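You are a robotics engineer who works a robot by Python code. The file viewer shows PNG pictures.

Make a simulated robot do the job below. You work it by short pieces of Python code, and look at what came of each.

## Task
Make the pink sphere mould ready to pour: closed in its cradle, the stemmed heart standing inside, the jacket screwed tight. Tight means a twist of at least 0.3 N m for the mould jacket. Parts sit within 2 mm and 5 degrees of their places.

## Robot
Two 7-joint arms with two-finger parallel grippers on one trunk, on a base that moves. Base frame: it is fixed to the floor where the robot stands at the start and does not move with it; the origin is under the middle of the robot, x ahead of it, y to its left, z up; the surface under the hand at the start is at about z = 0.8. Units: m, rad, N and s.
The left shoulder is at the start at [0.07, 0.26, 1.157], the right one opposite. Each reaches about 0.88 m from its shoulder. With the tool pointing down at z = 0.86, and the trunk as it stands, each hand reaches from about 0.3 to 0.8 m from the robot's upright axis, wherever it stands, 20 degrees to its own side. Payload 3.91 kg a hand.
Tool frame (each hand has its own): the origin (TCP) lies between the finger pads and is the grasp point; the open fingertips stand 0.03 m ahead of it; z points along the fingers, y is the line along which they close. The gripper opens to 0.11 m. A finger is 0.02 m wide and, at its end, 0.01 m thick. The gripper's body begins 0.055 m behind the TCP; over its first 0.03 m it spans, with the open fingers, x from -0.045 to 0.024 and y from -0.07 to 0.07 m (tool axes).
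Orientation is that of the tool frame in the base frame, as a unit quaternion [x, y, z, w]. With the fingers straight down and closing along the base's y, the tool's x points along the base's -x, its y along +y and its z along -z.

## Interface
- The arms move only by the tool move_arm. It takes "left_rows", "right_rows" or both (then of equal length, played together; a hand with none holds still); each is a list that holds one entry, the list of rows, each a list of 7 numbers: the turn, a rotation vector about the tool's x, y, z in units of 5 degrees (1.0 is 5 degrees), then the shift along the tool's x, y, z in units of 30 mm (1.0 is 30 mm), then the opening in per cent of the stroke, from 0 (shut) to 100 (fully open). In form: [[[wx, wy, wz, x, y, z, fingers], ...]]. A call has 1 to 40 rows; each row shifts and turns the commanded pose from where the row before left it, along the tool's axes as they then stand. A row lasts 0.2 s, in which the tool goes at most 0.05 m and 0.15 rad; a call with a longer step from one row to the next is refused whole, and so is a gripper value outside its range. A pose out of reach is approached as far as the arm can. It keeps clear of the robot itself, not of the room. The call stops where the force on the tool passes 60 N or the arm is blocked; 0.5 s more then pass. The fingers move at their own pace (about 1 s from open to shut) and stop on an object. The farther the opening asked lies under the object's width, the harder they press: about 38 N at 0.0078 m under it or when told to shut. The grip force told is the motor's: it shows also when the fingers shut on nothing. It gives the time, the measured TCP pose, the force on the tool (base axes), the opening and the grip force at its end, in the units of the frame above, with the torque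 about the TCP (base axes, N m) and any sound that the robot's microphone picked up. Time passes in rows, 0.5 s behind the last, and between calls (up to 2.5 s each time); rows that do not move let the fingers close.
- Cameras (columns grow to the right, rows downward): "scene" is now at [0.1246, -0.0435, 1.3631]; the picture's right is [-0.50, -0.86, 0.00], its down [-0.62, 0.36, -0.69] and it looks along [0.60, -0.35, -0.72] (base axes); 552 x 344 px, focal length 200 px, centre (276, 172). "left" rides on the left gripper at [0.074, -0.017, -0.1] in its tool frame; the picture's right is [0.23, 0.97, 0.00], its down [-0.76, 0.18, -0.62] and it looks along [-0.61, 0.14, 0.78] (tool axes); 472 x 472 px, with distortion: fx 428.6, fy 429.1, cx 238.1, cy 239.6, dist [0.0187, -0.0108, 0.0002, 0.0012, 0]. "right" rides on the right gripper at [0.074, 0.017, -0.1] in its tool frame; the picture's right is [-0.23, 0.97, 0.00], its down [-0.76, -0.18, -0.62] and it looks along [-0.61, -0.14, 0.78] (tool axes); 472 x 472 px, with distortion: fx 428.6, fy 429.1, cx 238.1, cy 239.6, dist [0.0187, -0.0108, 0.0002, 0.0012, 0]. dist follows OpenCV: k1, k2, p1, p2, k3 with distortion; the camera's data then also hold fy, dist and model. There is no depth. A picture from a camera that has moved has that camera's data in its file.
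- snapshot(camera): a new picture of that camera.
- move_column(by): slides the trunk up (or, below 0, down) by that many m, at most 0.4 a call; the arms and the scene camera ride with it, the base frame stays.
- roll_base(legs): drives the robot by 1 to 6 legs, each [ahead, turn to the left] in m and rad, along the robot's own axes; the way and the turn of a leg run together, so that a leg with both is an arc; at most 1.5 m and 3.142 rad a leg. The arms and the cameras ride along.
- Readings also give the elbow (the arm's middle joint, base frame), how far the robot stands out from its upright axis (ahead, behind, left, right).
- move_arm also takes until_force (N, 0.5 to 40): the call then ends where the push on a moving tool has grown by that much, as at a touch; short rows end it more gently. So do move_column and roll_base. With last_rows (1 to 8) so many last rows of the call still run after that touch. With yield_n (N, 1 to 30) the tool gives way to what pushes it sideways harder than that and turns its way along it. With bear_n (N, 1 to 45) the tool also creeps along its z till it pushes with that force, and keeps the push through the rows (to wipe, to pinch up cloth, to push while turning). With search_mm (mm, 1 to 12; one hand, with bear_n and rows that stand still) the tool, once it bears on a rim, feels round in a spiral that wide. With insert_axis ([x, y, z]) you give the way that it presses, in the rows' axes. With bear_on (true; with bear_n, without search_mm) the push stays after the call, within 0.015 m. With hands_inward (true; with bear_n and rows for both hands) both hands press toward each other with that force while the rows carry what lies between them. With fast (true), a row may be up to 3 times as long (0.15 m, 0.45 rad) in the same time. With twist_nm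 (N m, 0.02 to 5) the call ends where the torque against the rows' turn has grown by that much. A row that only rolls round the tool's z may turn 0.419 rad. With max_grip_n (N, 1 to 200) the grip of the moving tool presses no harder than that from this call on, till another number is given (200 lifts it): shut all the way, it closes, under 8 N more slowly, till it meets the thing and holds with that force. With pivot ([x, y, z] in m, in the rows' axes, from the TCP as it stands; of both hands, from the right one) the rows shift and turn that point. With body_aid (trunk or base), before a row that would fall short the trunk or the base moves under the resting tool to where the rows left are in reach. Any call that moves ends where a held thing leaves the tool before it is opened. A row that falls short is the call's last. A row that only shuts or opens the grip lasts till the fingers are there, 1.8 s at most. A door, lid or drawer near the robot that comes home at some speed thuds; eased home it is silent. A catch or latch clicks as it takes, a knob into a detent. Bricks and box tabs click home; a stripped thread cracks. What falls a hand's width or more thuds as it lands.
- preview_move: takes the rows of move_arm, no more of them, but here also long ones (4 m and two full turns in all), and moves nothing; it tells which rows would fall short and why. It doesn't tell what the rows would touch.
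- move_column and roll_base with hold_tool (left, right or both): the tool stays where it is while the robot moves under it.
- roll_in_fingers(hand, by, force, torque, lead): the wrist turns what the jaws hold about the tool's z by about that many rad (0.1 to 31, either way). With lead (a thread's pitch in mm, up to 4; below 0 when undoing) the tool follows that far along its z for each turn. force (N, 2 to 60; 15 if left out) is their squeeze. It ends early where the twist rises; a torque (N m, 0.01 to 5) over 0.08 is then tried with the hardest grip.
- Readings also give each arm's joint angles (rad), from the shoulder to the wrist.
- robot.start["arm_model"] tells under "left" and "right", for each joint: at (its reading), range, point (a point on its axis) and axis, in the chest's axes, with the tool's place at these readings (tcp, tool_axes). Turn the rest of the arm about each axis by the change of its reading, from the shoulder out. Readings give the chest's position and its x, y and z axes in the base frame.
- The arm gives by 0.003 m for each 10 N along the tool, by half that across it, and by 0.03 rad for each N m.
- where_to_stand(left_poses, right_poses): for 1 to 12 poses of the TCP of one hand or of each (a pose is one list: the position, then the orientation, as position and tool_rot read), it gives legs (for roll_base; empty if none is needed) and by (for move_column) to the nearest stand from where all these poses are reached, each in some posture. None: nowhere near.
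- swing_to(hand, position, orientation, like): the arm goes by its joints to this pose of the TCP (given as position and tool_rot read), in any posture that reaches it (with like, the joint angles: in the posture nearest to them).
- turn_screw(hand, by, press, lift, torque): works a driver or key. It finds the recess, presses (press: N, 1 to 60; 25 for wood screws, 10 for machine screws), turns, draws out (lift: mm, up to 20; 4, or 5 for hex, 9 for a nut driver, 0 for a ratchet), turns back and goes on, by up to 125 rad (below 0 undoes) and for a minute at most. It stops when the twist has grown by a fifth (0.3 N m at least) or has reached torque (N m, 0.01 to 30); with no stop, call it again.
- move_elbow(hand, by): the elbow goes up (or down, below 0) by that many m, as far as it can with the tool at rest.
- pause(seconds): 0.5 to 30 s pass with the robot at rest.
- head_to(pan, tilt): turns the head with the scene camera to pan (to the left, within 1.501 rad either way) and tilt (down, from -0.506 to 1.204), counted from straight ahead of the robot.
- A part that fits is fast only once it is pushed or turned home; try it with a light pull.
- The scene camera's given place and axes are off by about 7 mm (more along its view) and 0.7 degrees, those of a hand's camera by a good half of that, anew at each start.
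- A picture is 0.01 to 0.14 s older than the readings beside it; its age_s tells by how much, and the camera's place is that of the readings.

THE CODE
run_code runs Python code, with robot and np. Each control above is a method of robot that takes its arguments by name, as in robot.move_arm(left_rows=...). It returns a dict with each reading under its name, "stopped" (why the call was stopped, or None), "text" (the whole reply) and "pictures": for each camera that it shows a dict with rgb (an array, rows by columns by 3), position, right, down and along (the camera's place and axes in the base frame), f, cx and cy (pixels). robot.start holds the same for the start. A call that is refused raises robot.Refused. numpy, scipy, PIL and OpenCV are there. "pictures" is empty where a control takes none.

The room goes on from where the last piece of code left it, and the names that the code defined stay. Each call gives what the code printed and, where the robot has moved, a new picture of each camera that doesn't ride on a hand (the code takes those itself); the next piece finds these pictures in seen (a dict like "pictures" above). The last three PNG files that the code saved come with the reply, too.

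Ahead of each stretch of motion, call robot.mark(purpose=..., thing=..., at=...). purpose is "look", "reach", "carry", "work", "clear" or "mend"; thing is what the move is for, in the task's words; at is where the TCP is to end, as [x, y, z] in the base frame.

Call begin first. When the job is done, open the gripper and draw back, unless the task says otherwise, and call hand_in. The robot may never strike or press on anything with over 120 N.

Request:
begin()

```text
The code runs in /workdir/runs/start0.
clock: 0.0
left_position: [0.4492, 0.3711, 1.1144]
left_tool_rot: [0.001, 1.0, -0.001, -0.001]
left_ft_force: [-0.5, -0.1, 0.6]
left_moment: [0.01, -0.01, -0.02]
left_finger_gap: 0.1101
left_finger_force: 0.0
left_joint angles: [2.508, 0.806, -2.197, 1.946, -1.459, 0.602, 2.543]
left_elbow: [0.2507, 0.5143, 1.3707]
right_position: [0.3995, -0.4513, 1.1044]
right_tool_rot: [0.0, 1.0, 0.0, 0.0]
right_ft_force: [0.2, 0.3, 0.4]
right_moment: [0.0, 0.0, 0.03]
right_finger_gap: 0.11
right_finger_force: 0.1
right_joint angles: [-0.195, 2.463, 0.133, 2.061, -0.948, 0.67, 2.442]
right_elbow: [0.1558, -0.495, 1.4412]
trunk travel left (down, up): [-0.667, 0.273]
robot x, y, heading: [-0.0041, -0.0021, -0.007]
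stands out: [0.503, 0.284, 0.597, 0.575]
chest position: [0.0001, 0.0, 1.1576]
chest axes: [[1.0, 0.0, -0.0001], [0.0, 1.0, 0.0], [0.0001, 0.0, 1.0]]
head pan, tilt: [-0.529, 0.803]
at 0 s; pictures: scene
```

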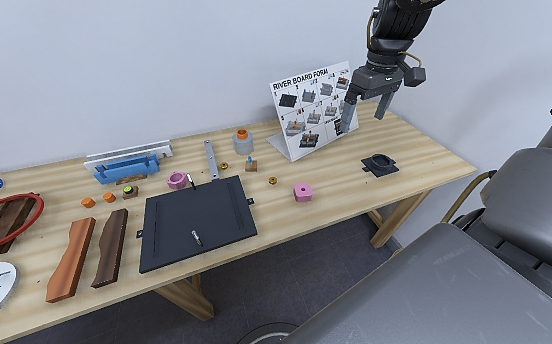

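```python
from PIL import Image
import cv2
print(robot.start.keys())
print(robot.start['text'])
print(robot.start['arm_model'])
def save(p,name,scale=1,crop=None):
    im=p['rgb'] if isinstance(p,dict) else p
    im=np.asarray(im,dtype=np.uint8)
    if crop: im=im[crop[1]:crop[3],crop[0]:crop[2]]
    if scale!=1: im=cv2.resize(im,None,fx=scale,fy=scale,interpolation=cv2.INTER_CUBIC)
    Image.fromarray(im).save(name)
s=robot.snapshot(camera='scene'); print(s.keys()); 
S0=s['pictures']['scene']; print({k:v for k,v in S0.items() if k!='rgb'})
save(S0,'s.png',3)
L0=robot.snapshot(camera='left')['pictures']['left']; R0=robot.snapshot(camera='right')['pictures']['right']
print({k:v for k,v in R0.items() if k!='rgb'})
save(L0,'l.png',2);save(R0,'r.png',2)
```

```text
dict_keys(['stopped', 'text', 'clock', 'left_position', 'left_tool_rot', 'left_ft_force', 'left_moment', 'left_finger_gap', 'left_finger_force', 'left_joint angles', 'left_elbow', 'right_position', 'right_tool_rot', 'right_ft_force', 'right_moment', 'right_finger_gap', 'right_finger_force', 'right_joint angles', 'right_elbow', 'trunk travel left (down, up)', 'robot x, y, heading', 'stands out', 'chest position', 'chest axes', 'head pan, tilt', 'pictures', 'arm_model'])
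clock: 0.0
left_position: [0.4492, 0.3711, 1.1144]
left_tool_rot: [0.001, 1.0, -0.001, -0.001]
left_ft_force: [-0.5, -0.1, 0.6]
left_moment: [0.01, -0.01, -0.02]
left_finger_gap: 0.1101
left_finger_force: 0.0
left_joint angles: [2.508, 0.806, -2.197, 1.946, -1.459, 0.602, 2.543]
left_elbow: [0.2507, 0.5143, 1.3707]
right_position: [0.3995, -0.4513, 1.1044]
right_tool_rot: [0.0, 1.0, 0.0, 0.0]
right_ft_force: [0.2, 0.3, 0.4]
right_moment: [0.0, 0.0, 0.03]
right_finger_gap: 0.11
right_finger_force: 0.1
right_joint angles: [-0.195, 2.463, 0.133, 2.061, -0.948, 0.67, 2.442]
right_elbow: [0.1558, -0.495, 1.4412]
trunk travel left (down, up): [-0.667, 0.273]
robot x, y, heading: [-0.0041, -0.0021, -0.007]
stands out: [0.503, 0.284, 0.597, 0.575]
chest position: [0.0001, 0.0, 1.1576]
chest axes: [[1.0, 0.0, -0.0001], [0.0, 1.0, 0.0], [0.0001, 0.0, 1.0]]
head pan, tilt: [-0.529, 0.803]
{'left': {'at': [2.50804, 0.80564, -2.19807, 1.94657, -1.45997, 0.60127, 2.54347], 'range': [[-1.15192, 2.96706], [-0.40143, 2.56563], [-2.56563, 2.56563], [0.03491, 2.51327], [-1.46608, 1.46608], [-2.00713, 2.00713], [-3.00197, 3.00197]], 'point': [[0.0698, 0.1878, 0.0001], [0.0698, 0.2602, 0.0001], [0.1164, 0.342, 0.0635], [0.2504, 0.5157, 0.2152], [0.4134, 0.3476, 0.2117], [0.4496, 0.3722, 0.1477], [0.4495, 0.3721, 0.0927]], 'axis': [[0.0, -1.0, 0.0], [-0.806, 0.0, 0.5919], [-0.41, -0.7212, -0.5583], [0.4019, 0.4066, -0.8204], [-0.6819, -0.4651, -0.5645], [-0.5629, 0.8265, -0.001], [0.0006, 0.0016, 1.0]], 'slides': [False, False, False, False, False, False, False], 'tcp': [0.4494, 0.3719, -0.0423], 'tool_axes': [[-1.0, 0.0002, 0.0006], [0.0002, 1.0, -0.0016], [-0.0006, -0.0016, -1.0]]}, 'right': {'at': [-0.1953, 2.46214, 0.13282, 2.06141, -0.94736, 0.67073, 2.44102], 'range': [[-1.15192, 2.96706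], [-0.40143, 2.56563], [-2.56563, 2.56563], [0.03491, 2.51327], [-1.46608, 1.46608], [-2.00713, 2.00713], [-3.00197, 3.00197]], 'point': [[0.0698, -0.1878, 0.0001], [0.0698, -0.2601, 0.0001], [0.087, -0.3315, 0.0867], [0.1576, -0.4947, 0.2854], [0.362, -0.4206, 0.1986], [0.3988, -0.4516, 0.1378], [0.3988, -0.4515, 0.0828]], 'axis': [[0.0, -1.0, 0.0], [-0.981, 0.0, 0.194], [0.1509, -0.6283, 0.7632], [-0.0092, 0.7711, 0.6367], [0.5989, -0.5056, 0.621], [0.6448, 0.7644, 0.0005], [-0.0002, 0.0009, -1.0]], 'slides': [False, False, False, False, False, False, False], 'tcp': [0.3988, -0.4514, -0.0522], 'tool_axes': [[-1.0, 0.0002, 0.0002], [0.0002, 1.0, 0.0009], [-0.0002, 0.0009, -1.0]]}}
dict_keys(['stopped', 'text', 'taken', 'pictures'])
{'position': array([ 0.1246, -0.0435,  1.3631]), 'right': array([-5.047e-01, -8.633e-01,  1.000e-04]), 'down': array([-0.6212,  0.3631, -0.6945]), 'along': array([ 0.5995, -0.3505, -0.7195]), 'f': 200.1, 'cx': 276.0, 'cy': 172.0, 'age_s': 0.026}
{'position': array([ 0.3245, -0.4338,  1.2051]), 'right': array([2.258e-01, 9.742e-01, 3.000e-04]), 'down': array([ 0.7617, -0.1767,  0.6234]), 'along': array([ 0.6073, -0.1406, -0.7819]), 'f': 428.6, 'cx': 238.1, 'cy': 239.6, 'fy': 429.1, 'dist': array([ 0.0187, -0.0108,  0.0002,  0.0012,  0.    ]), 'model': 'radial', 'age_s': 0.034}
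at 0 s; pictures: s.png, l.png, r.png
```

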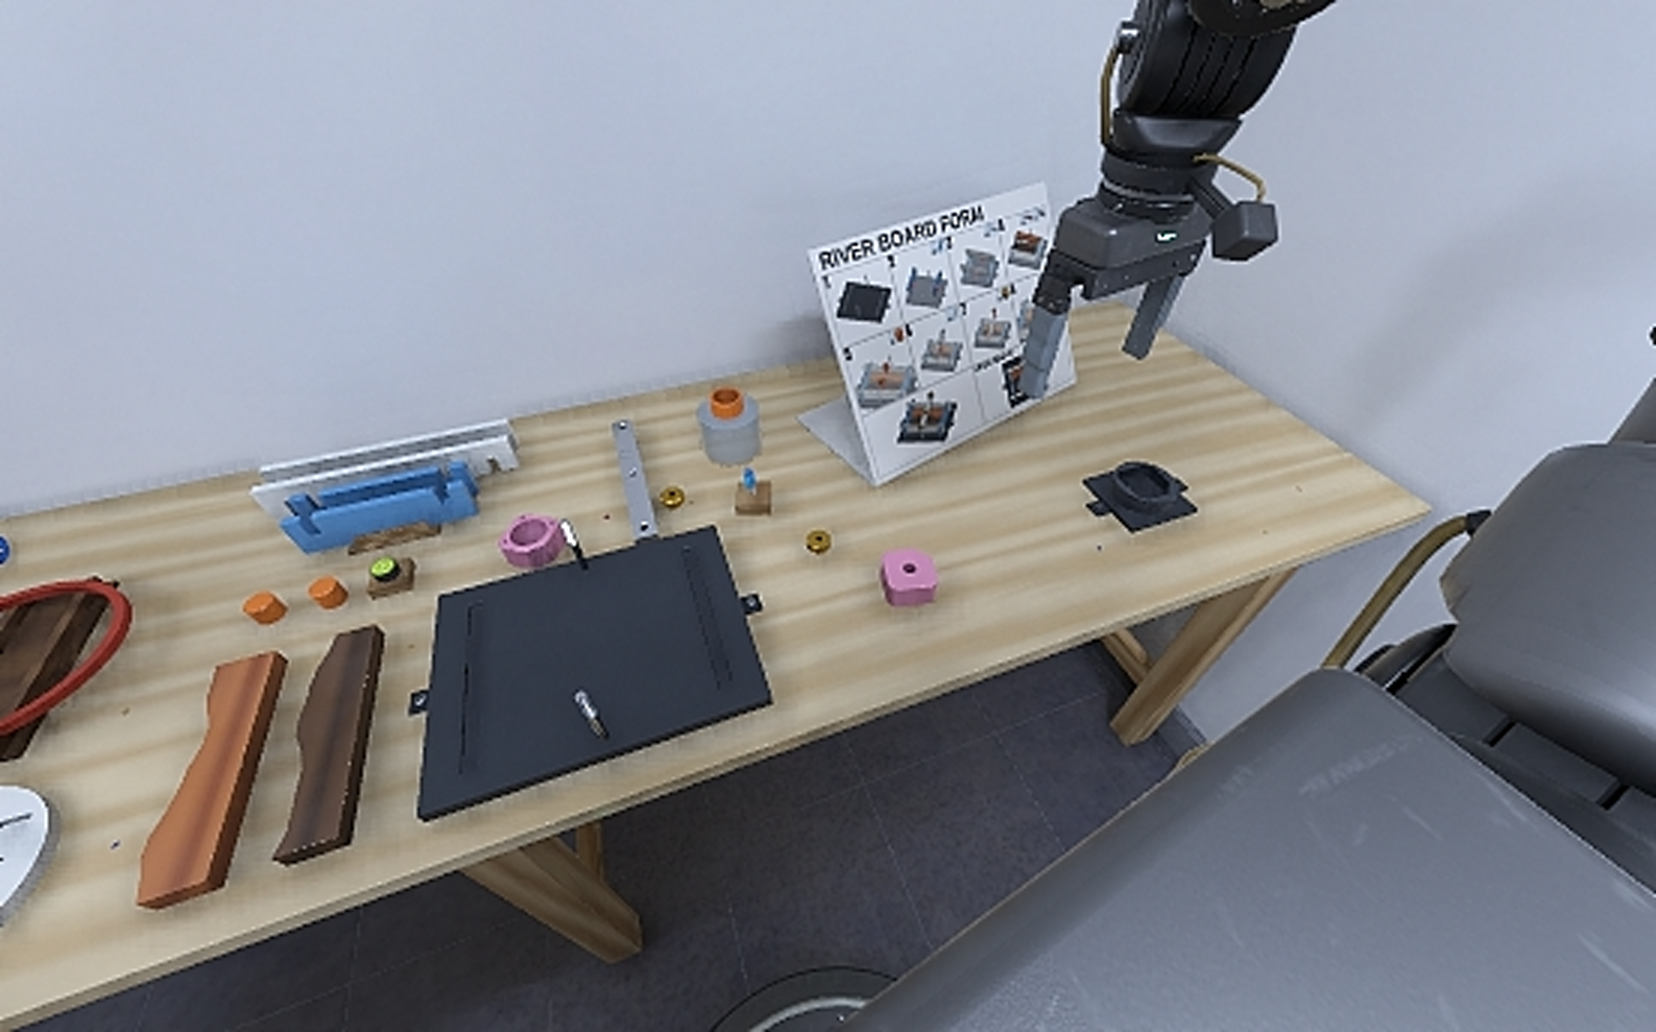

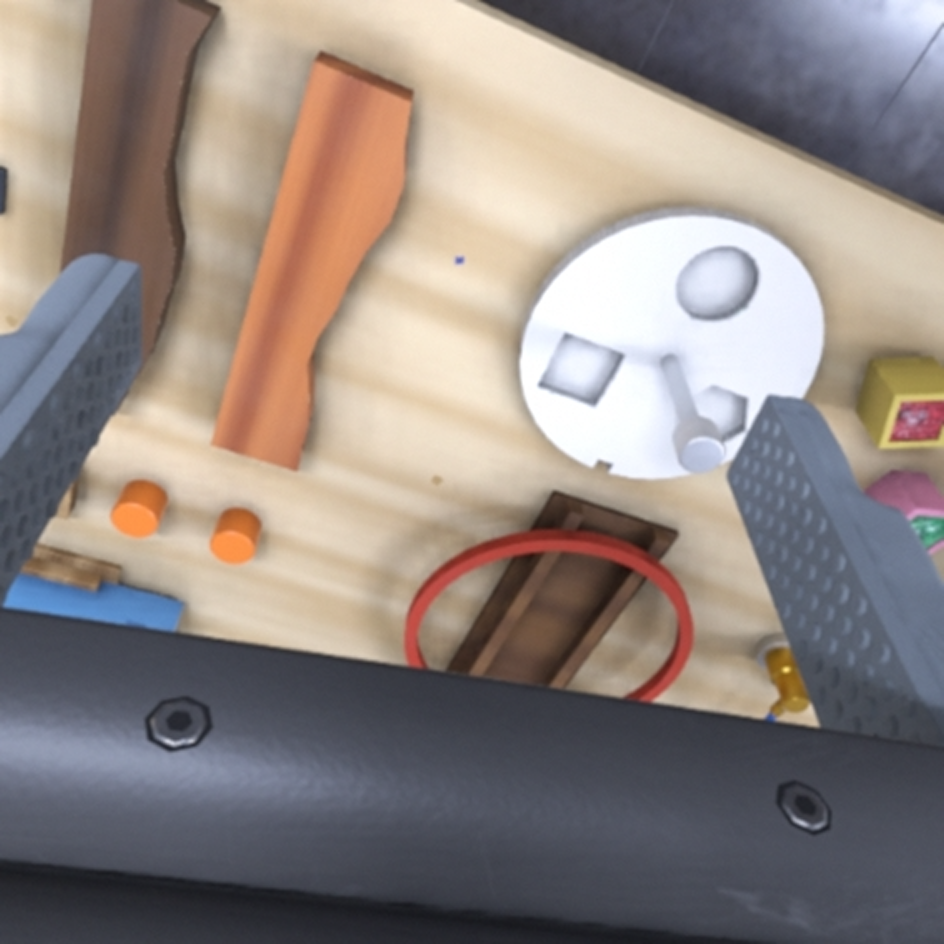

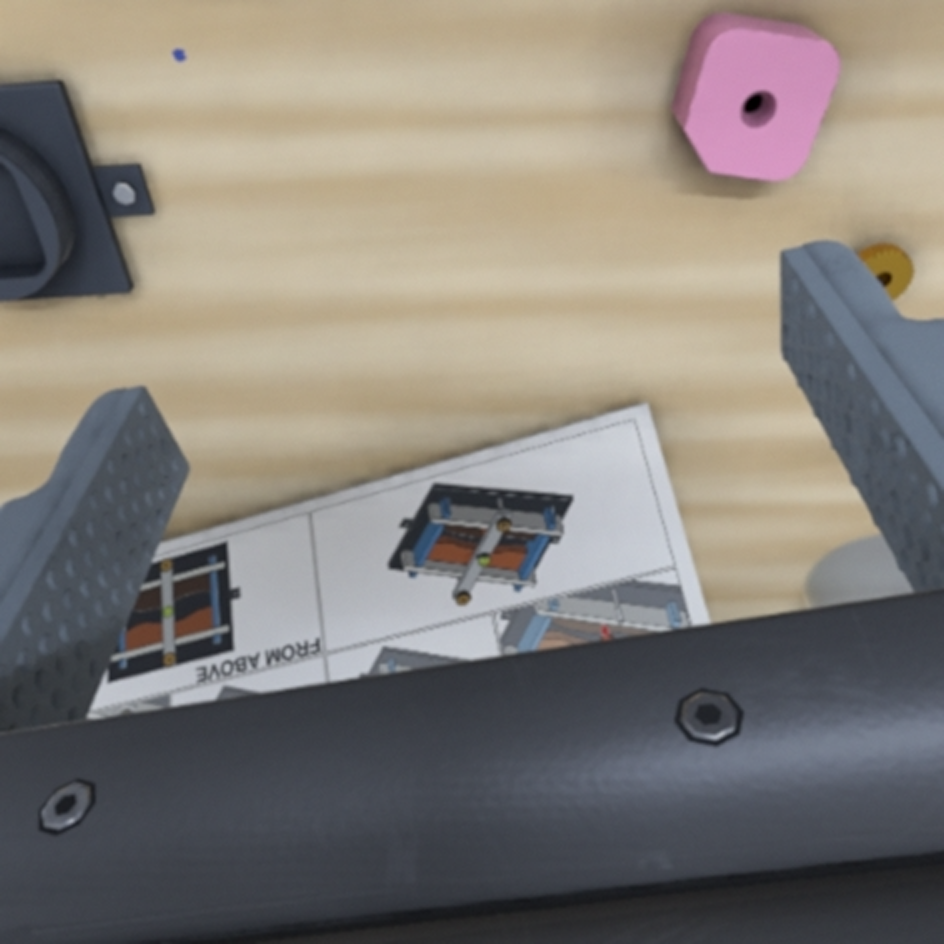

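```python
from scipy.spatial.transform import Rotation as Rot
def snap(cam,n=1):
    ps=[robot.snapshot(camera=cam)['pictures'][cam] for i in range(n)]
    p=dict(ps[-1]); p['rgb']=np.mean([np.asarray(q['rgb'],float) for q in ps],0).round().astype(np.uint8); return p
def Kof(p):
    return np.array([[p['f'],0,p['cx']],[0,p.get('fy',p['f']),p['cy']],[0,0,1.]]), np.array(p.get('dist',np.zeros(5)),float)
def Rc(p): return np.array([p['right'],p['down'],p['along']],float)
def ray(p,u,v):
    K,d=Kof(p); x=cv2.undistortPoints(np.array([[[u,v]]],float),K,d)[0,0]
    r=Rc(p).T@np.array([x[0],x[1],1.]); return r/np.linalg.norm(r)
def onz(p,u,v,z):
    r=ray(p,u,v); o=np.array(p['position']); return o+r*(z-o[2])/r[2]
def proj(p,X):
    X=np.atleast_2d(np.array(X,float)); K,d=Kof(p); c=(X-p['position'])@Rc(p).T
    return cv2.projectPoints(c.reshape(-1,1,3),np.zeros(3),np.zeros(3),K,d)[0].reshape(-1,2)
def tri(obs):
    A=np.zeros((3,3));b=np.zeros(3)
    for p,u,v in obs:
        r=ray(p,u,v);M=np.eye(3)-np.outer(r,r);A+=M;b+=M@p['position']
    X=np.linalg.solve(A,b)
    return X,[np.round(proj(p,X)[0]-[u,v],1) for p,u,v in obs]
np.set_printoptions(precision=4,suppress=True)
S0=snap('scene',8)
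save(S0,'a.png',8,(150,115,330,215))
save(S0,'b.png',10,(340,135,420,195))
save(S0,'c.png',8,(0,130,180,240))
for n,u,v in [('lower',177,183),('upper',303,195),('heartblock',251,167),('jacket',243.5,147),('cradle',380,166),('green',130,194)]:
    print(n,onz(S0,u,v,0.8))
print(tri([(S0,303,189.5),(R0,379,54)]))
print(tri([(S0,272.7,180),(R0,442,139)]))
print(tri([(S0,292,162),(R0,324,202)]))
print(tri([(S0,361,160.5),(R0,66,146)]))
```

```text
lower [0.7303 0.0283 0.8   ]
upper [ 0.4487 -0.3431  0.8   ]
heartblock [ 0.6684 -0.2454  0.8   ]
jacket [ 0.8001 -0.271   0.8   ]
cradle [ 0.4114 -0.6964  0.8   ]
green [0.7609 0.1824 0.8   ]
(array([ 0.4519, -0.3424,  0.8273]), [array([0.1, 0.1]), array([0.1, 0.3])])
(array([ 0.5527, -0.2805,  0.8127]), [array([0.2, 0.2]), array([0.4, 1. ])])
(array([ 0.6054, -0.4003,  0.8047]), [array([0. , 0.1]), array([0.1, 0.3])])
(array([ 0.4747, -0.6506,  0.8034]), [array([-0.8, -0.4]), array([-2.7, -2.8])])
at 0 s; pictures: a.png, b.png, c.png
```

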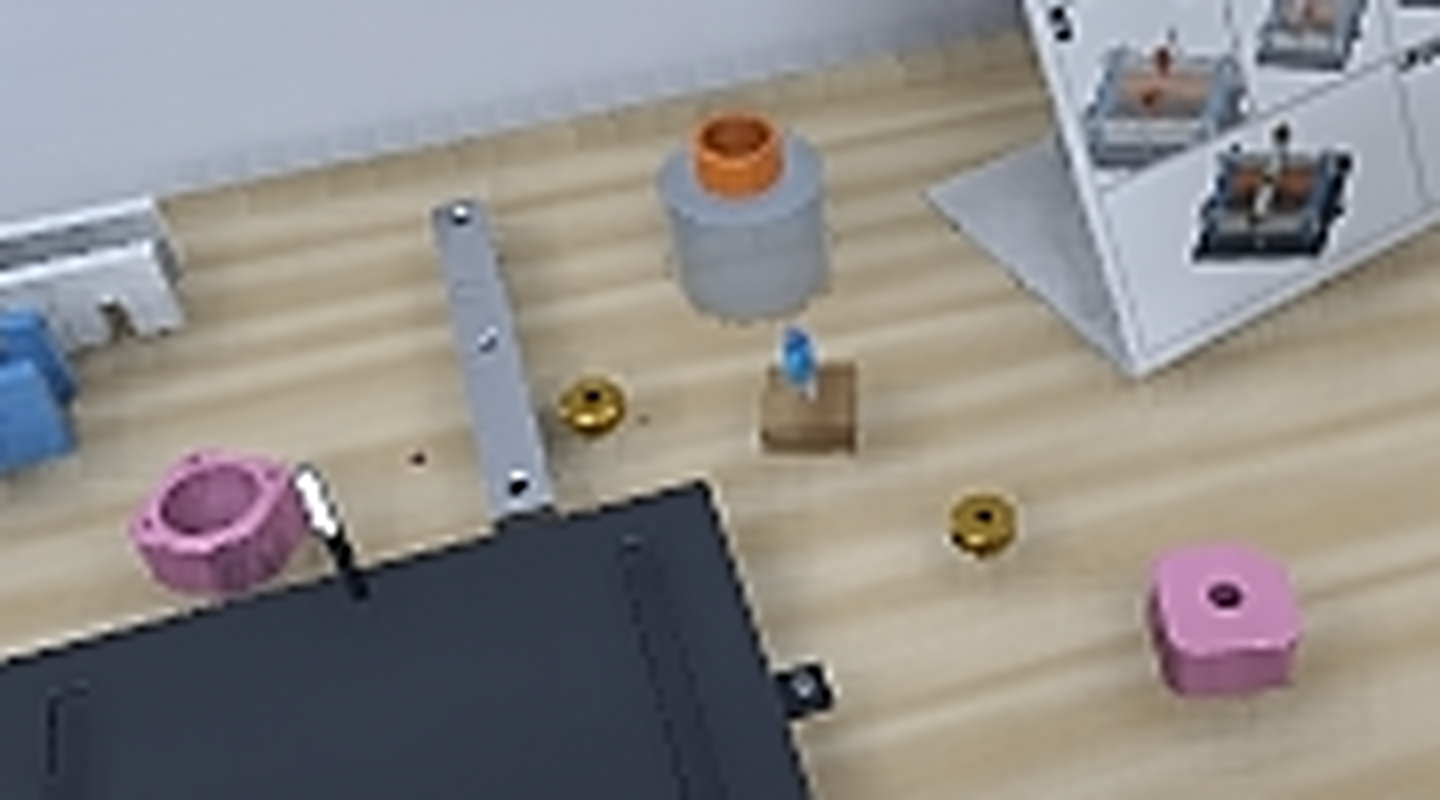

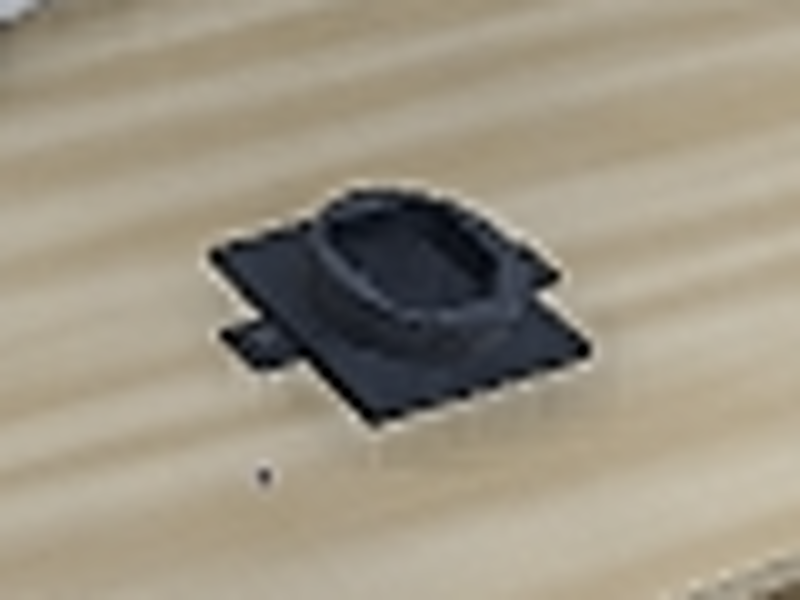

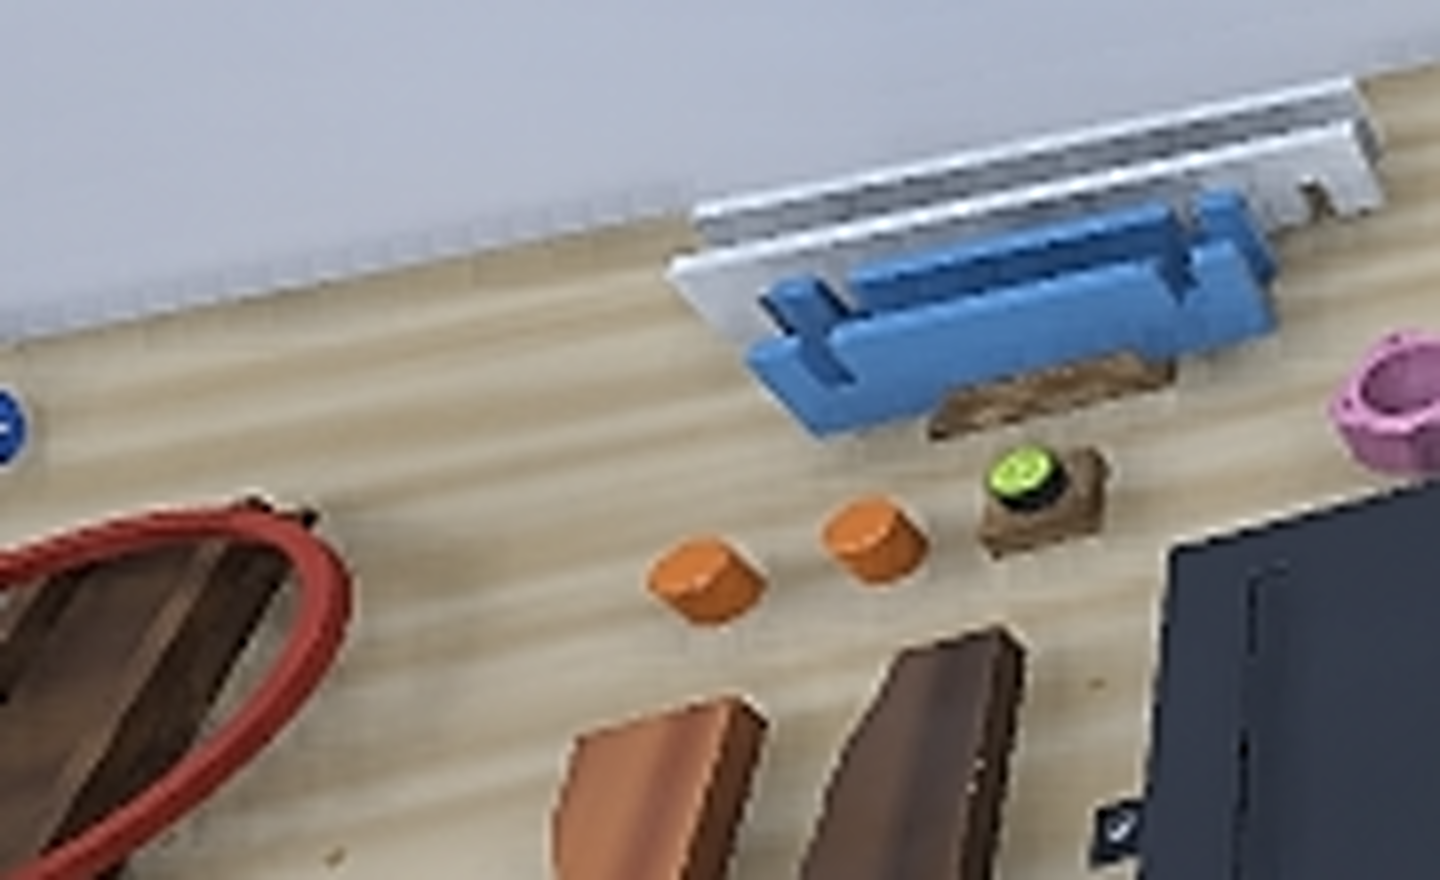

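```python
for n,u,v in [('edge left',10,343),('edge mid',257,246),('corner',477,170),('far right',375,102),('far',0,172),('card top l',270,83)]:
    print(n,onz(S0,u,v,0.8))
for n,u,v in [('leg1',208,320),('leg2',377,248),('base',270,322)]:
    print(n,onz(S0,u,v,0.0))
def ortho(p,z,xr,yr,res):
    xs=np.arange(xr[1],xr[0],-res); ys=np.arange(yr[1],yr[0],-res)
    Y,X=np.meshgrid(ys,xs); P=np.stack([X.ravel(),Y.ravel(),np.full(X.size,z)],1)
    K,d=Kof(p); c=(P-p['position'])@Rc(p).T
    x=c[:,0]/c[:,2];y=c[:,1]/c[:,2];r2=x*x+y*y
    k=1+d[0]*r2+d[1]*r2*r2
    xd=x*k+2*d[2]*x*y+d[3]*(r2+2*x*x); yd=y*k+d[2]*(r2+2*y*y)+2*d[3]*x*y
    u=K[0,0]*xd+K[0,2];v=K[1,1]*yd+K[1,2]
    bad=(c[:,2]<=0)|(r2>4); u[bad]=-10
    return cv2.remap(np.asarray(p['rgb'],np.uint8),u.reshape(X.shape).astype(np.float32),v.reshape(X.shape).astype(np.float32),cv2.INTER_CUBIC)
save(ortho(S0,0.803,(0.2,1.0),(-1.0,0.5),0.001),'a.png')
def Rdown(yaw):  # tool down; yaw in deg about base z from the start orientation
    return Rot.from_euler('z',yaw,degrees=True)*Rot.from_quat([0,1,0,0])
def pose(p,yaw): return list(map(float,p))+list(map(float,Rdown(yaw).as_quat()))
r=robot.where_to_stand(right_poses=[pose([0.72,0.03,0.84],0),pose([0.41,-0.70,0.85],0),pose([0.66,-0.245,0.86],0),pose([0.79,-0.27,0.88],0),pose([0.79,-0.27,1.0],0),pose([0.452,-0.342,0.84],0)])
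print(r['text'])
```

```text
edge left [0.4417 0.4314 0.8   ]
edge mid [ 0.3655 -0.1209  0.8   ]
corner [ 0.2026 -1.0088  0.8   ]
far right [ 0.7948 -1.1126  0.8   ]
far [1.1384 0.614  0.8   ]
card top l [ 1.3464 -0.7102  0.8   ]
leg1 [0.469  0.1902 0.    ]
leg2 [ 0.2755 -0.9423  0.    ]
base [ 0.2883 -0.1011  0.    ]
legs: [[0.15, 0.0], [0.0, 0.262]]
by: 0.1
at 0 s; pictures: scene, a.png
```

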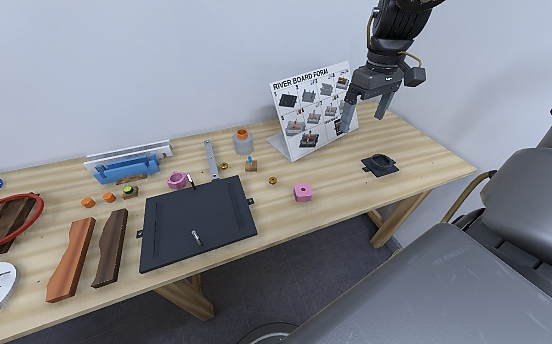

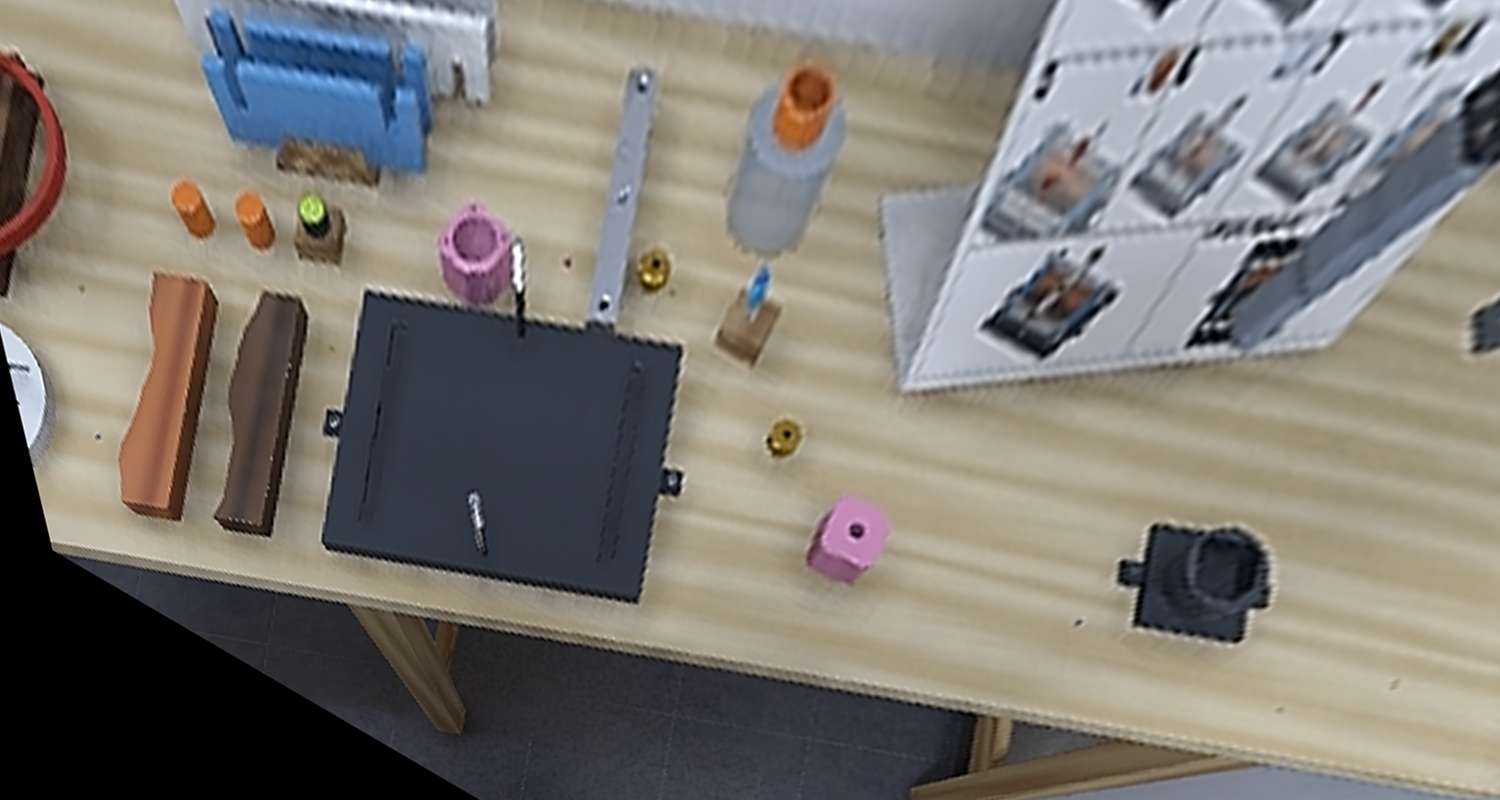

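```python
R0=snap('right',8)
def top(p,c,z,h=0.06,res=0.00025,gain=1.0,grid=0.01):
    im=ortho(p,z,(c[0]-h,c[0]+h),(c[1]-h,c[1]+h),res)
    n=int(round(2*h/res)); im=im[:n,:n]
    if gain!=1: im=(255*(im/255.)**(1/gain)).astype(np.uint8)
    im=np.ascontiguousarray(im)
    if grid:
        for a in np.arange(-h,h+1e-9,grid):
            for b in np.arange(-h,h+1e-9,grid):
                cv2.circle(im,(int(round((h-a)/res)),int(round((h-b)/res))),1 if abs(a)+abs(b)>1e-6 else 3,(0,255,0),-1)
    return im
S0=snap('scene',16)
a=np.hstack([top(R0,(0.452,-0.342),0.83),top(S0,(0.452,-0.342),0.83),top(S0,(0.72,0.025),0.83)])
b=np.hstack([top(R0,(0.41,-0.69),0.822,gain=2),top(S0,(0.41,-0.69),0.822,gain=2),top(S0,(0.77,-0.27),0.865)])
save(np.vstack([a,b]),'a.png')
```

```text
at 0 s; pictures: a.png
```

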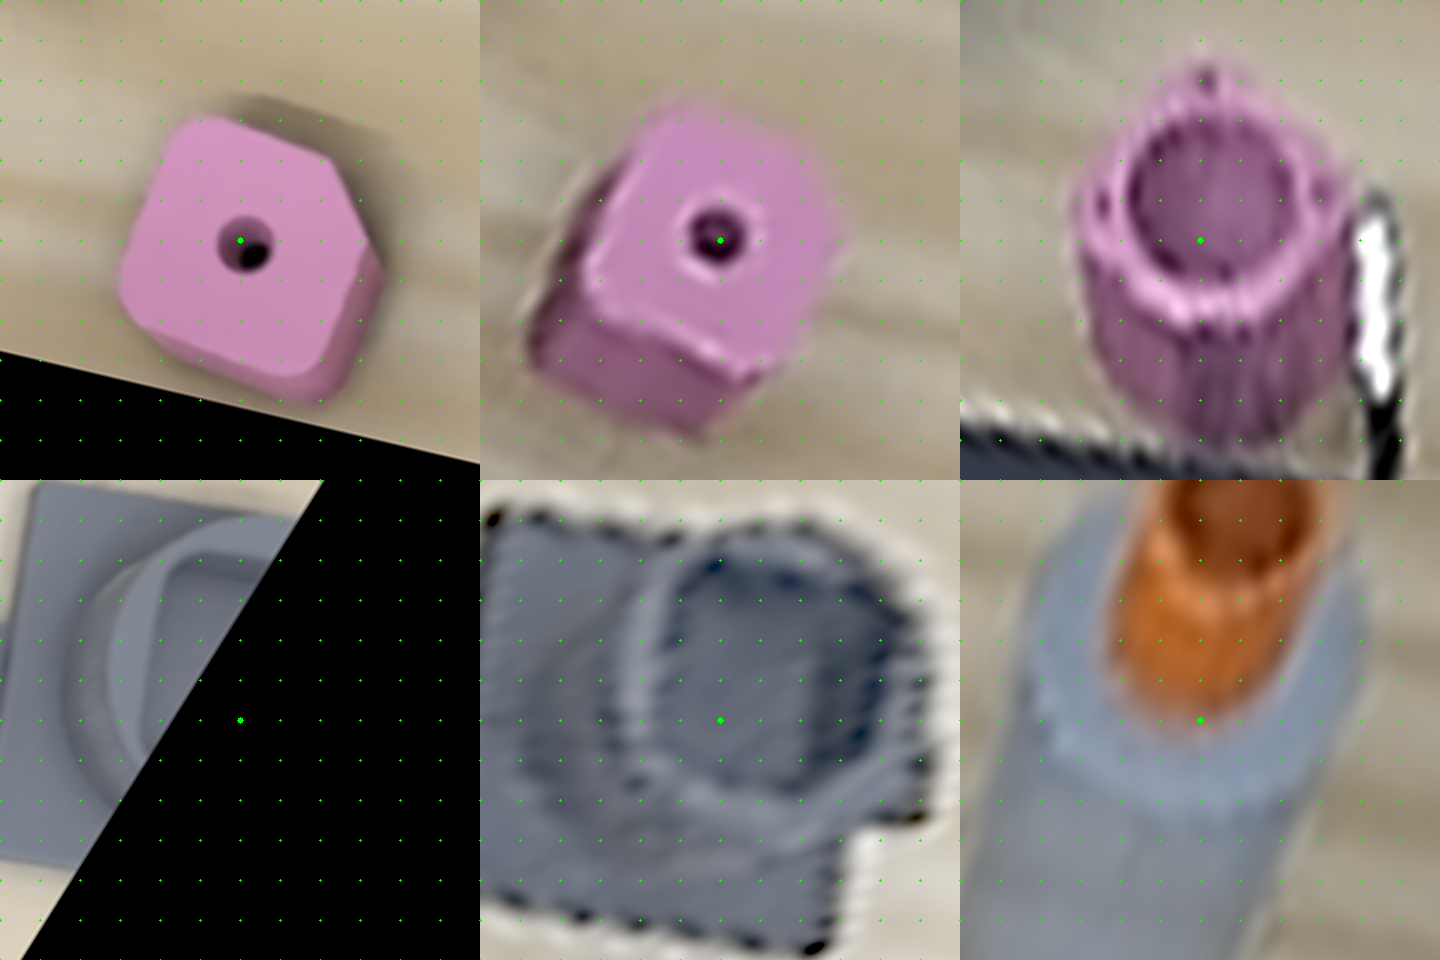

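```python
from scipy.optimize import least_squares
AM=robot.start['arm_model']['right']
q0=np.array(AM['at']); lim=np.array(AM['range']); Pj=np.array(AM['point']); Aj=np.array(AM['axis']); Aj/=np.linalg.norm(Aj,axis=1)[:,None]
def fk(q):
    R=np.eye(3);t=np.zeros(3);pts=[]
    for i in range(7):
        pts.append(R@Pj[i]+t)
        Ri=Rot.from_rotvec(Aj[i]*(q[i]-q0[i])).as_matrix()
        t=t+R@(Pj[i]-Ri@Pj[i]); R=R@Ri
    return R@np.array(AM['tcp'])+t, R@np.array(AM['tool_axes']).T, pts
def ik(p,R,qi,base=(0,0,0),cz=1.1576):
    B=Rot.from_euler('z',base[2]).as_matrix()
    pc=B.T@(np.array(p)-[base[0],base[1],cz]); Rc_=B.T@R.as_matrix()
    def f(q):
        a,b,_=fk(q); return np.r_[(a-pc)*10,Rot.from_matrix(b@Rc_.T).as_rotvec()*3,0.01*(q-qi)]
    r=least_squares(f,np.clip(qi,lim[:,0]+.021,lim[:,1]-.021),bounds=(lim[:,0]+.02,lim[:,1]-.02))
    return r.x,np.linalg.norm(r.fun[:3])/10,np.linalg.norm(r.fun[3:6])/3, B@fk(r.x)[2][3]+[base[0],base[1],cz]
for base in [(0.10,0,0),(0.13,0,0),(0.15,0,0.1)]:
  print(base); q=q0.copy()
  for n,p,y in [('lower',[0.725,0.022,0.85],45),('cradle',[0.415,-0.70,0.86],80),('heart',[0.665,-0.245,0.87],-15),('cradle',[0.415,-0.70,0.87],-10),('upper',[0.452,-0.342,0.85],68),('upper',[0.452,-0.342,0.85],158),('jacket',[0.78,-0.27,0.90],60),('jacket',[0.78,-0.27,1.0],60),('cradle',[0.415,-0.70,0.92],180)]:
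    q,e1,e2,el=ik(p,Rdown(y),q,base); print(n,y,q.round(2),round(e1,4),round(e2,3),el.round(2))
```

```text
(0.1, 0, 0)
lower 45 [-1.13  2.55  0.97  1.98 -0.69  0.11  2.17] 0.2284 0.432 [ 0.47 -0.45  1.28]
cradle 80 [-0.61  2.2  -0.65  1.65 -0.2   0.43  0.59] 0.0 0.0 [ 0.31 -0.58  1.31]
heart -15 [-1.13  2.55  0.8   1.82 -0.87  0.21  2.98] 0.0519 0.119 [ 0.47 -0.45  1.28]
cradle -10 [-0.46  2.11 -0.57  1.64 -0.46  0.42  2.04] 0.0 0.0 [ 0.27 -0.59  1.31]
upper 68 [-0.96  2.55  0.25  2.39 -0.55 -0.2   1.72] 0.0 0.0 [ 0.45 -0.47  1.32]
upper 158 [-0.97  2.51  0.29  2.39 -0.61 -0.2   0.15] 0.0 0.0 [ 0.44 -0.48  1.31]
jacket 60 [-1.13  2.55  0.83  1.56 -0.88  0.31  1.51] 0.0841 0.203 [ 0.47 -0.45  1.28]
jacket 60 [-1.13  2.55  1.1   1.45 -1.21  0.35  1.39] 0.0659 0.188 [ 0.47 -0.45  1.28]
cradle 180 [-0.4   2.25 -0.68  1.68 -0.36  0.51 -1.22] 0.0 0.0 [ 0.28 -0.57  1.35]
(0.13, 0, 0)
lower 45 [-1.13  2.55  0.97  2.02 -0.7   0.1   2.2 ] 0.2188 0.418 [ 0.5  -0.45  1.28]
cradle 80 [-0.58  2.22 -0.77  1.71 -0.1   0.4   0.58] 0.0 0.0 [ 0.33 -0.57  1.32]
heart -15 [-1.13  2.55  0.79  1.86 -0.89  0.21  2.98] 0.0429 0.107 [ 0.5  -0.45  1.28]
cradle -10 [-0.42  2.15 -0.72  1.71 -0.34  0.39  2.06] 0.0 0.0 [ 0.3  -0.59  1.32]
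upper 68 [-0.96  2.55  0.2   2.48 -0.53 -0.3   1.73] 0.0 0.0 [ 0.48 -0.47  1.31]
upper 158 [-0.98  2.47  0.3   2.49 -0.64 -0.29  0.18] 0.0 0.0 [ 0.47 -0.49  1.3 ]
jacket 60 [-1.13  2.55  0.84  1.6  -0.91  0.3   1.54] 0.0687 0.168 [ 0.5  -0.45  1.28]
jacket 60 [-1.13  2.55  1.12  1.49 -1.26  0.34  1.42] 0.0511 0.148 [ 0.5  -0.45  1.29]
cradle 180 [-0.34  2.26 -0.8   1.74 -0.31  0.48 -1.24] 0.0 0.0 [ 0.3  -0.57  1.36]
(0.15, 0, 0.1)
lower 45 [-1.13  2.55  0.94  2.02 -0.74  0.1   2.29] 0.1758 0.351 [ 0.57 -0.41  1.28]
cradle 80 [-0.56  2.22 -1.12  1.75  0.19  0.36  0.61] 0.0 0.0 [ 0.4  -0.56  1.32]
heart -15 [-1.13  2.49  0.74  1.88 -0.92  0.21  2.98] 0.0276 0.106 [ 0.56 -0.43  1.27]
cradle -10 [-0.35  2.18 -1.11  1.76 -0.04  0.38  2.09] 0.0 0.0 [ 0.36 -0.57  1.34]
upper 68 [-0.92  2.55 -0.12  2.49 -0.26 -0.32  1.59] 0.0238 0.046 [ 0.53 -0.44  1.32]
upper 158 [-0.92  2.55 -0.12  2.49 -0.26 -0.32  0.02] 0.0238 0.046 [ 0.53 -0.44  1.32]
jacket 60 [-1.13  2.55  0.76  1.58 -0.96  0.34  1.58] 0.0236 0.06 [ 0.57 -0.42  1.28]
jacket 60 [-1.13  2.55  1.1   1.43 -1.38  0.38  1.41] 0.0086 0.026 [ 0.57 -0.41  1.28]
cradle 180 [-1.13  1.2   1.2   1.55 -1.45 -0.15 -1.86] 0.0859 0.162 [ 0.19 -0.62  1.1 ]
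at 0 s; pictures: none, as the robot has not moved
```

```python
rng=np.random.default_rng(0)
def margin(q): return np.minimum(q-lim[:,0],lim[:,1]-q)
def ikall(p,R,base,cz=1.1576,n=25):
    out=[]
    for i in range(n):
        qi=rng.uniform(lim[:,0],lim[:,1]); q,e1,e2,el=ik(p,R,qi,base,cz)
        if e1<1e-3 and e2<5e-3: out.append((q,el))
    return out
T=[('lower',[0.725,0.022,0.85],45),('cradle',[0.415,-0.70,0.86],80),('heart',[0.665,-0.245,0.87],-15),('upper',[0.452,-0.342,0.85],68),('jacket',[0.78,-0.27,0.90],60)]
for base,cz in [((0.13,0,0),1.1576),((0.13,0,0),1.26)]:
  print(base,cz)
  for n,p,y in T:
    o=ikall(p,Rdown(y),base,cz)
    for br in (0,1):
        oo=[x for x in o if (x[0][1]>1.57)==br]
        if oo:
            q,el=max(oo,key=lambda x:margin(x[0]).min()); print(' ',n,y,'branch',br,len(oo),q.round(2),margin(q).min().round(2),el.round(2))
```

```text
(0.13, 0, 0) 1.1576
  lower 45 branch 0 5 [ 1.84 -0.31 -2.51  1.1  -0.68  0.64  2.38] 0.05 [ 0.55 -0.13  1.23]
  cradle 80 branch 0 5 [2.07 0.67 2.06 1.67 0.73 0.31 0.94] 0.5 [ 0.45 -0.52  1.28]
  cradle 80 branch 1 10 [-0.1   1.92 -0.62  1.66 -0.82  0.29  0.28] 0.64 [ 0.24 -0.62  1.27]
  heart -15 branch 0 2 [ 1.61  0.57 -1.71  1.69 -1.45  0.02  2.95] 0.02 [ 0.54 -0.44  1.17]
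  upper 68 branch 0 10 [ 2.04 -0.1   2.53  2.49  0.61 -0.29  1.53] 0.03 [ 0.55 -0.24  1.31]
  upper 68 branch 1 3 [-0.96  2.55  0.2   2.48 -0.53 -0.3   1.73] 0.02 [ 0.48 -0.47  1.32]
  jacket 60 branch 0 12 [ 1.72  0.35 -1.94  1.03 -1.37  0.28  1.2 ] 0.1 [ 0.56 -0.36  1.2 ]
(0.13, 0, 0) 1.26
  lower 45 branch 0 10 [ 1.19 -0.3  -0.86  0.28 -1.34 -0.87  1.12] 0.1 [ 0.54 -0.13  1.15]
  cradle 80 branch 0 5 [1.59 0.66 2.13 1.48 1.   0.07 1.17] 0.44 [ 0.48 -0.51  1.25]
  cradle 80 branch 1 8 [-0.62  1.77 -0.27  1.53 -0.68  0.2   0.26] 0.53 [ 0.26 -0.63  1.3 ]
  heart -15 branch 0 5 [ 1.64  0.46 -2.2   1.61 -0.97  0.04  2.98] 0.02 [ 0.55 -0.4   1.27]
  upper 68 branch 0 12 [ 1.37  0.99 -1.98  2.29 -1.19 -0.46  1.62] 0.22 [ 0.42 -0.56  1.2 ]
  jacket 60 branch 0 11 [ 1.63  0.29 -2.23  1.01 -1.03  0.37  1.33] 0.34 [ 0.57 -0.34  1.26]
at 0 s; pictures: none, as the robot has not moved
```

```python
# analytic S-R-S scan: tool vertical, joint 7 left out
def rotm(a,t): return Rot.from_rotvec(np.array(a)*t).as_matrix()
qz=np.zeros(7); p,Rz_,pts=fk(qz); print(p,Rz_,np.array(pts))
def axes_at(q):
    R=np.eye(3);A=[]
    for i in range(7):
        A.append(R@Aj[i]); R=R@rotm(Aj[i],q[i]-q0[i])
    return np.array(A)
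print(axes_at(qz))
print(onz(S0,395,237,0),onz(S0,402,248,0))
```

```text
[ 0.07   -0.2601 -0.8779] [[-1.      0.0001  0.0002]
 [ 0.0001  1.     -0.    ]
 [-0.0002 -0.     -1.    ]] [[ 0.0698 -0.1878  0.0001]
 [ 0.0698 -0.2601  0.0001]
 [ 0.0699 -0.26   -0.1134]
 [ 0.1009 -0.2601 -0.3783]
 [ 0.0699 -0.2601 -0.6103]
 [ 0.0699 -0.2601 -0.6879]
 [ 0.0699 -0.2601 -0.7429]]
[[ 0.     -1.      0.    ]
 [-1.      0.     -0.0001]
 [ 0.     -0.0001 -1.    ]
 [-0.0001 -1.      0.    ]
 [-1.      0.0001 -0.0001]
 [-0.0001 -1.     -0.    ]
 [ 0.0002 -0.     -1.    ]]
[ 0.2653 -1.1194  0.    ] [ 0.188  -1.0919  0.    ]
at 0 s; pictures: none, as the robot has not moved
```

```python
def Rv(ax,t):
    c,s=np.cos(t),np.sin(t);R=np.zeros(t.shape+(3,3));i,j,k={'x':(0,1,2),'y':(1,2,0),'z':(2,0,1)}[ax]
    R[:,i,i]=1;R[:,j,j]=c;R[:,k,k]=c;R[:,j,k]=-s;R[:,k,j]=s;return R
Qs=[];Ps=[];Es=[]
for it in range(6):
    N=1000000
    Q=rng.uniform(lim[:4,0],lim[:4,1],(N,4))
    R3=Rv('y',-Q[:,0])@Rv('x',-Q[:,1])@Rv('z',-Q[:,2]); R4=R3@Rv('y',-Q[:,3])
    u=R4[:,2,:]  # up in forearm axes
    j6=np.arcsin(-u[:,0]); j5=np.arctan2(u[:,1],u[:,2])
    ok=np.abs(j5)<1.466
    Q=np.c_[Q,j5,j6][ok];R3=R3[ok];R4=R4[ok]
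    R5=R4@Rv('x',-Q[:,4])
    E=R3@np.array([0.031,0,-0.3784]); W=E+R4@np.array([-0.031,0,-0.232])+R5@np.array([0,0,-0.0776])
    P=W+[0,0,-0.19]; k=(P[:,2]<-0.05)&(P[:,2]>-0.62)&(P[:,0]>-0.2)
    Qs.append(Q[k]);Ps.append(P[k]);Es.append(E[k])
Qs=np.vstack(Qs);Ps=np.vstack(Ps);Es=np.vstack(Es)
Ms=np.minimum(Qs-lim[:6,0],lim[:6,1]-Qs).min(1)
fam=np.where(Qs[:,2]>1.2,1,np.where((Qs[:,1]>1.75),2,0))
from scipy.spatial import cKDTree
trees=[(cKDTree(Ps[fam==f]),np.where(fam==f)[0]) for f in range(3)]
TT=[[0.725,0.022,0.85],[0.725,0.022,0.97],[0.415,-0.70,0.86],[0.415,-0.70,1.0],[0.665,-0.245,0.87],[0.452,-0.342,0.85],[0.452,-0.342,0.95],[0.78,-0.27,0.9],[0.78,-0.27,1.0]]
res=[]
for bx in (0,0.04,0.08,0.12,0.16):
 for hd in (0,10,20,30,40):
  for dz in (0,0.05,0.1,0.15,0.2,0.25):
   B=Rot.from_euler('z',hd,degrees=True).as_matrix()
   for f in range(3):
    ms=[]
    for t in TT:
        pr=B.T@(np.array(t)-[bx,0,1.1576+dz])-[0.07,-0.26,0]
        ii=trees[f][1][trees[f][0].query_ball_point(pr,0.02)]
        ms.append(Ms[ii].max() if len(ii) else -1)
    res.append((min(ms),bx,hd,dz,f,np.round(ms,2)))
res.sort(key=lambda x:-x[0])
for r in res[:25]: print(r)
```

```text
(np.float64(0.4409378178871888), 0, 30, 0.25, 0, array([0.5 , 0.46, 0.81, 0.86, 0.64, 0.79, 0.51, 0.58, 0.44]))
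(np.float64(0.41444291343987927), 0, 40, 0.25, 0, array([0.67, 0.49, 0.47, 0.41, 0.75, 0.76, 0.48, 0.63, 0.46]))
(np.float64(0.4133591775313792), 0.04, 30, 0.25, 0, array([0.56, 0.45, 0.87, 0.82, 0.68, 0.72, 0.41, 0.57, 0.44]))
(np.float64(0.4045839614132951), 0.04, 20, 0.25, 0, array([0.41, 0.4 , 1.05, 0.84, 0.61, 0.74, 0.46, 0.58, 0.42]))
(np.float64(0.33884735475965844), 0.12, 10, 0.25, 0, array([0.34, 0.43, 1.1 , 0.84, 0.57, 0.64, 0.34, 0.51, 0.43]))
(np.float64(0.32236438977392945), 0.08, 30, 0.25, 0, array([0.59, 0.47, 0.81, 0.72, 0.68, 0.63, 0.32, 0.6 , 0.45]))
(np.float64(0.30635763152028783), 0, 40, 0.2, 1, array([0.42, 0.37, 0.7 , 0.35, 0.41, 0.31, 0.36, 0.36, 0.4 ]))
(np.float64(0.29818566935187346), 0.08, 10, 0.2, 0, array([0.3 , 0.35, 0.96, 0.59, 0.5 , 0.55, 0.31, 0.5 , 0.38]))
(np.float64(0.2917291894168086), 0, 30, 0.2, 1, array([0.39, 0.29, 0.59, 0.69, 0.42, 0.32, 0.36, 0.36, 0.39]))
(np.float64(0.2898657717849926), 0.04, 30, 0.2, 0, array([0.51, 0.41, 0.87, 0.71, 0.59, 0.56, 0.29, 0.53, 0.38]))
(np.float64(0.2881751239507803), 0, 30, 0.15, 1, array([0.41, 0.29, 0.62, 0.51, 0.43, 0.34, 0.29, 0.36, 0.41]))
(np.float64(0.27183397454201685), 0, 40, 0.25, 1, array([0.48, 0.4 , 0.54, 0.53, 0.38, 0.27, 0.35, 0.35, 0.39]))
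(np.float64(0.2601074420987697), 0.12, 30, 0.25, 0, array([0.57, 0.46, 0.76, 0.67, 0.73, 0.56, 0.26, 0.61, 0.44]))
(np.float64(0.25061166881939734), 0, 20, 0.1, 1, array([0.28, 0.25, 0.44, 0.65, 0.36, 0.37, 0.27, 0.31, 0.3 ]))
(np.float64(0.24349360059626557), 0.04, 30, 0.25, 1, array([0.41, 0.24, 0.64, 0.73, 0.44, 0.29, 0.29, 0.38, 0.41]))
(np.float64(0.24016044815854737), 0.04, 10, 0.15, 0, array([0.24, 0.27, 0.74, 0.33, 0.46, 0.51, 0.31, 0.49, 0.29]))
(np.float64(0.21926292853391582), 0.08, 10, 0.25, 0, array([0.22, 0.35, 1.01, 0.86, 0.57, 0.7 , 0.43, 0.56, 0.41]))
(np.float64(0.21513979598481617), 0, 20, 0.05, 1, array([0.28, 0.22, 0.61, 0.57, 0.37, 0.32, 0.22, 0.29, 0.31]))
(np.float64(0.21250992363831234), 0, 30, 0.1, 1, array([0.33, 0.27, 0.73, 0.45, 0.43, 0.36, 0.21, 0.39, 0.4 ]))
(np.float64(0.20905889599003924), 0.16, 30, 0.25, 0, array([0.55, 0.42, 0.7 , 0.56, 0.71, 0.5 , 0.21, 0.64, 0.42]))
(np.float64(0.2062983120761941), 0.08, 30, 0.2, 0, array([0.51, 0.44, 0.79, 0.6 , 0.59, 0.47, 0.21, 0.53, 0.35]))
(np.float64(0.20041274189689656), 0.04, 30, 0.2, 1, array([0.31, 0.2 , 0.58, 0.63, 0.44, 0.29, 0.27, 0.39, 0.43]))
(np.float64(0.197737519009606), 0, 20, 0, 1, array([0.25, 0.2 , 0.72, 0.51, 0.38, 0.27, 0.2 , 0.3 , 0.22]))
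(np.float64(0.19450918501151815), 0.16, 0, 0.2, 0, array([0.2 , 0.25, 0.84, 0.63, 0.48, 0.47, 0.19, 0.45, 0.39]))
(np.float64(0.1728438228445858), 0.16, 0, 0.25, 0, array([0.17, 0.23, 0.91, 0.81, 0.55, 0.61, 0.33, 0.54, 0.42]))
at 0 s; pictures: none, as the robot has not moved
```

```python
robot.mark(purpose='reach',thing='lower half of the pink sphere mould',at=[0.40,-0.451,1.344])
st=robot.move_column(by=0.24); print(st['text'])
R1=snap('right',12); S1=snap('scene',12); L1=snap('left',4)
save(R1,'r.png',2); save(L1,'l.png',2)
save(np.hstack([top(R1,(0.415,-0.70),0.822,gain=2),top(S1,(0.415,-0.70),0.822,gain=2),top(S1,(0.725,0.022),0.83)]),'a.png')
```

```text
clock: 3.3
left_position: [0.4498, 0.3713, 1.3531]
left_tool_rot: [0.001, 1.0, -0.001, 0.0]
left_ft_force: [0.0, -0.3, -0.5]
left_moment: [-0.02, 0.02, 0.03]
left_finger_gap: 0.1101
left_finger_force: 0.2
left_joint angles: [2.505, 0.806, -2.199, 1.95, -1.456, 0.599, 2.548]
left_elbow: [0.2507, 0.5165, 1.614]
right_position: [0.3992, -0.452, 1.3444]
right_tool_rot: [0.0, 1.0, 0.0, -0.001]
right_ft_force: [0.1, 0.7, -0.2]
right_moment: [0.01, -0.04, 0.04]
right_finger_gap: 0.11
right_finger_force: 0.1
right_joint angles: [-0.199, 2.461, 0.133, 2.063, -0.946, 0.667, 2.442]
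right_elbow: [0.1596, -0.4943, 1.6827]
trunk travel left (down, up): [-0.907, 0.033]
robot x, y, heading: [-0.0041, -0.0021, -0.007]
stands out: [0.503, 0.284, 0.597, 0.575]
chest position: [-0.0, -0.0003, 1.3976]
chest axes: [[1.0, 0.0, 0.0], [0.0, 1.0, 0.0], [0.0, 0.0, 1.0]]
head pan, tilt: [-0.529, 0.803]
at 3 s; pictures: scene, r.png, l.png, a.png
```

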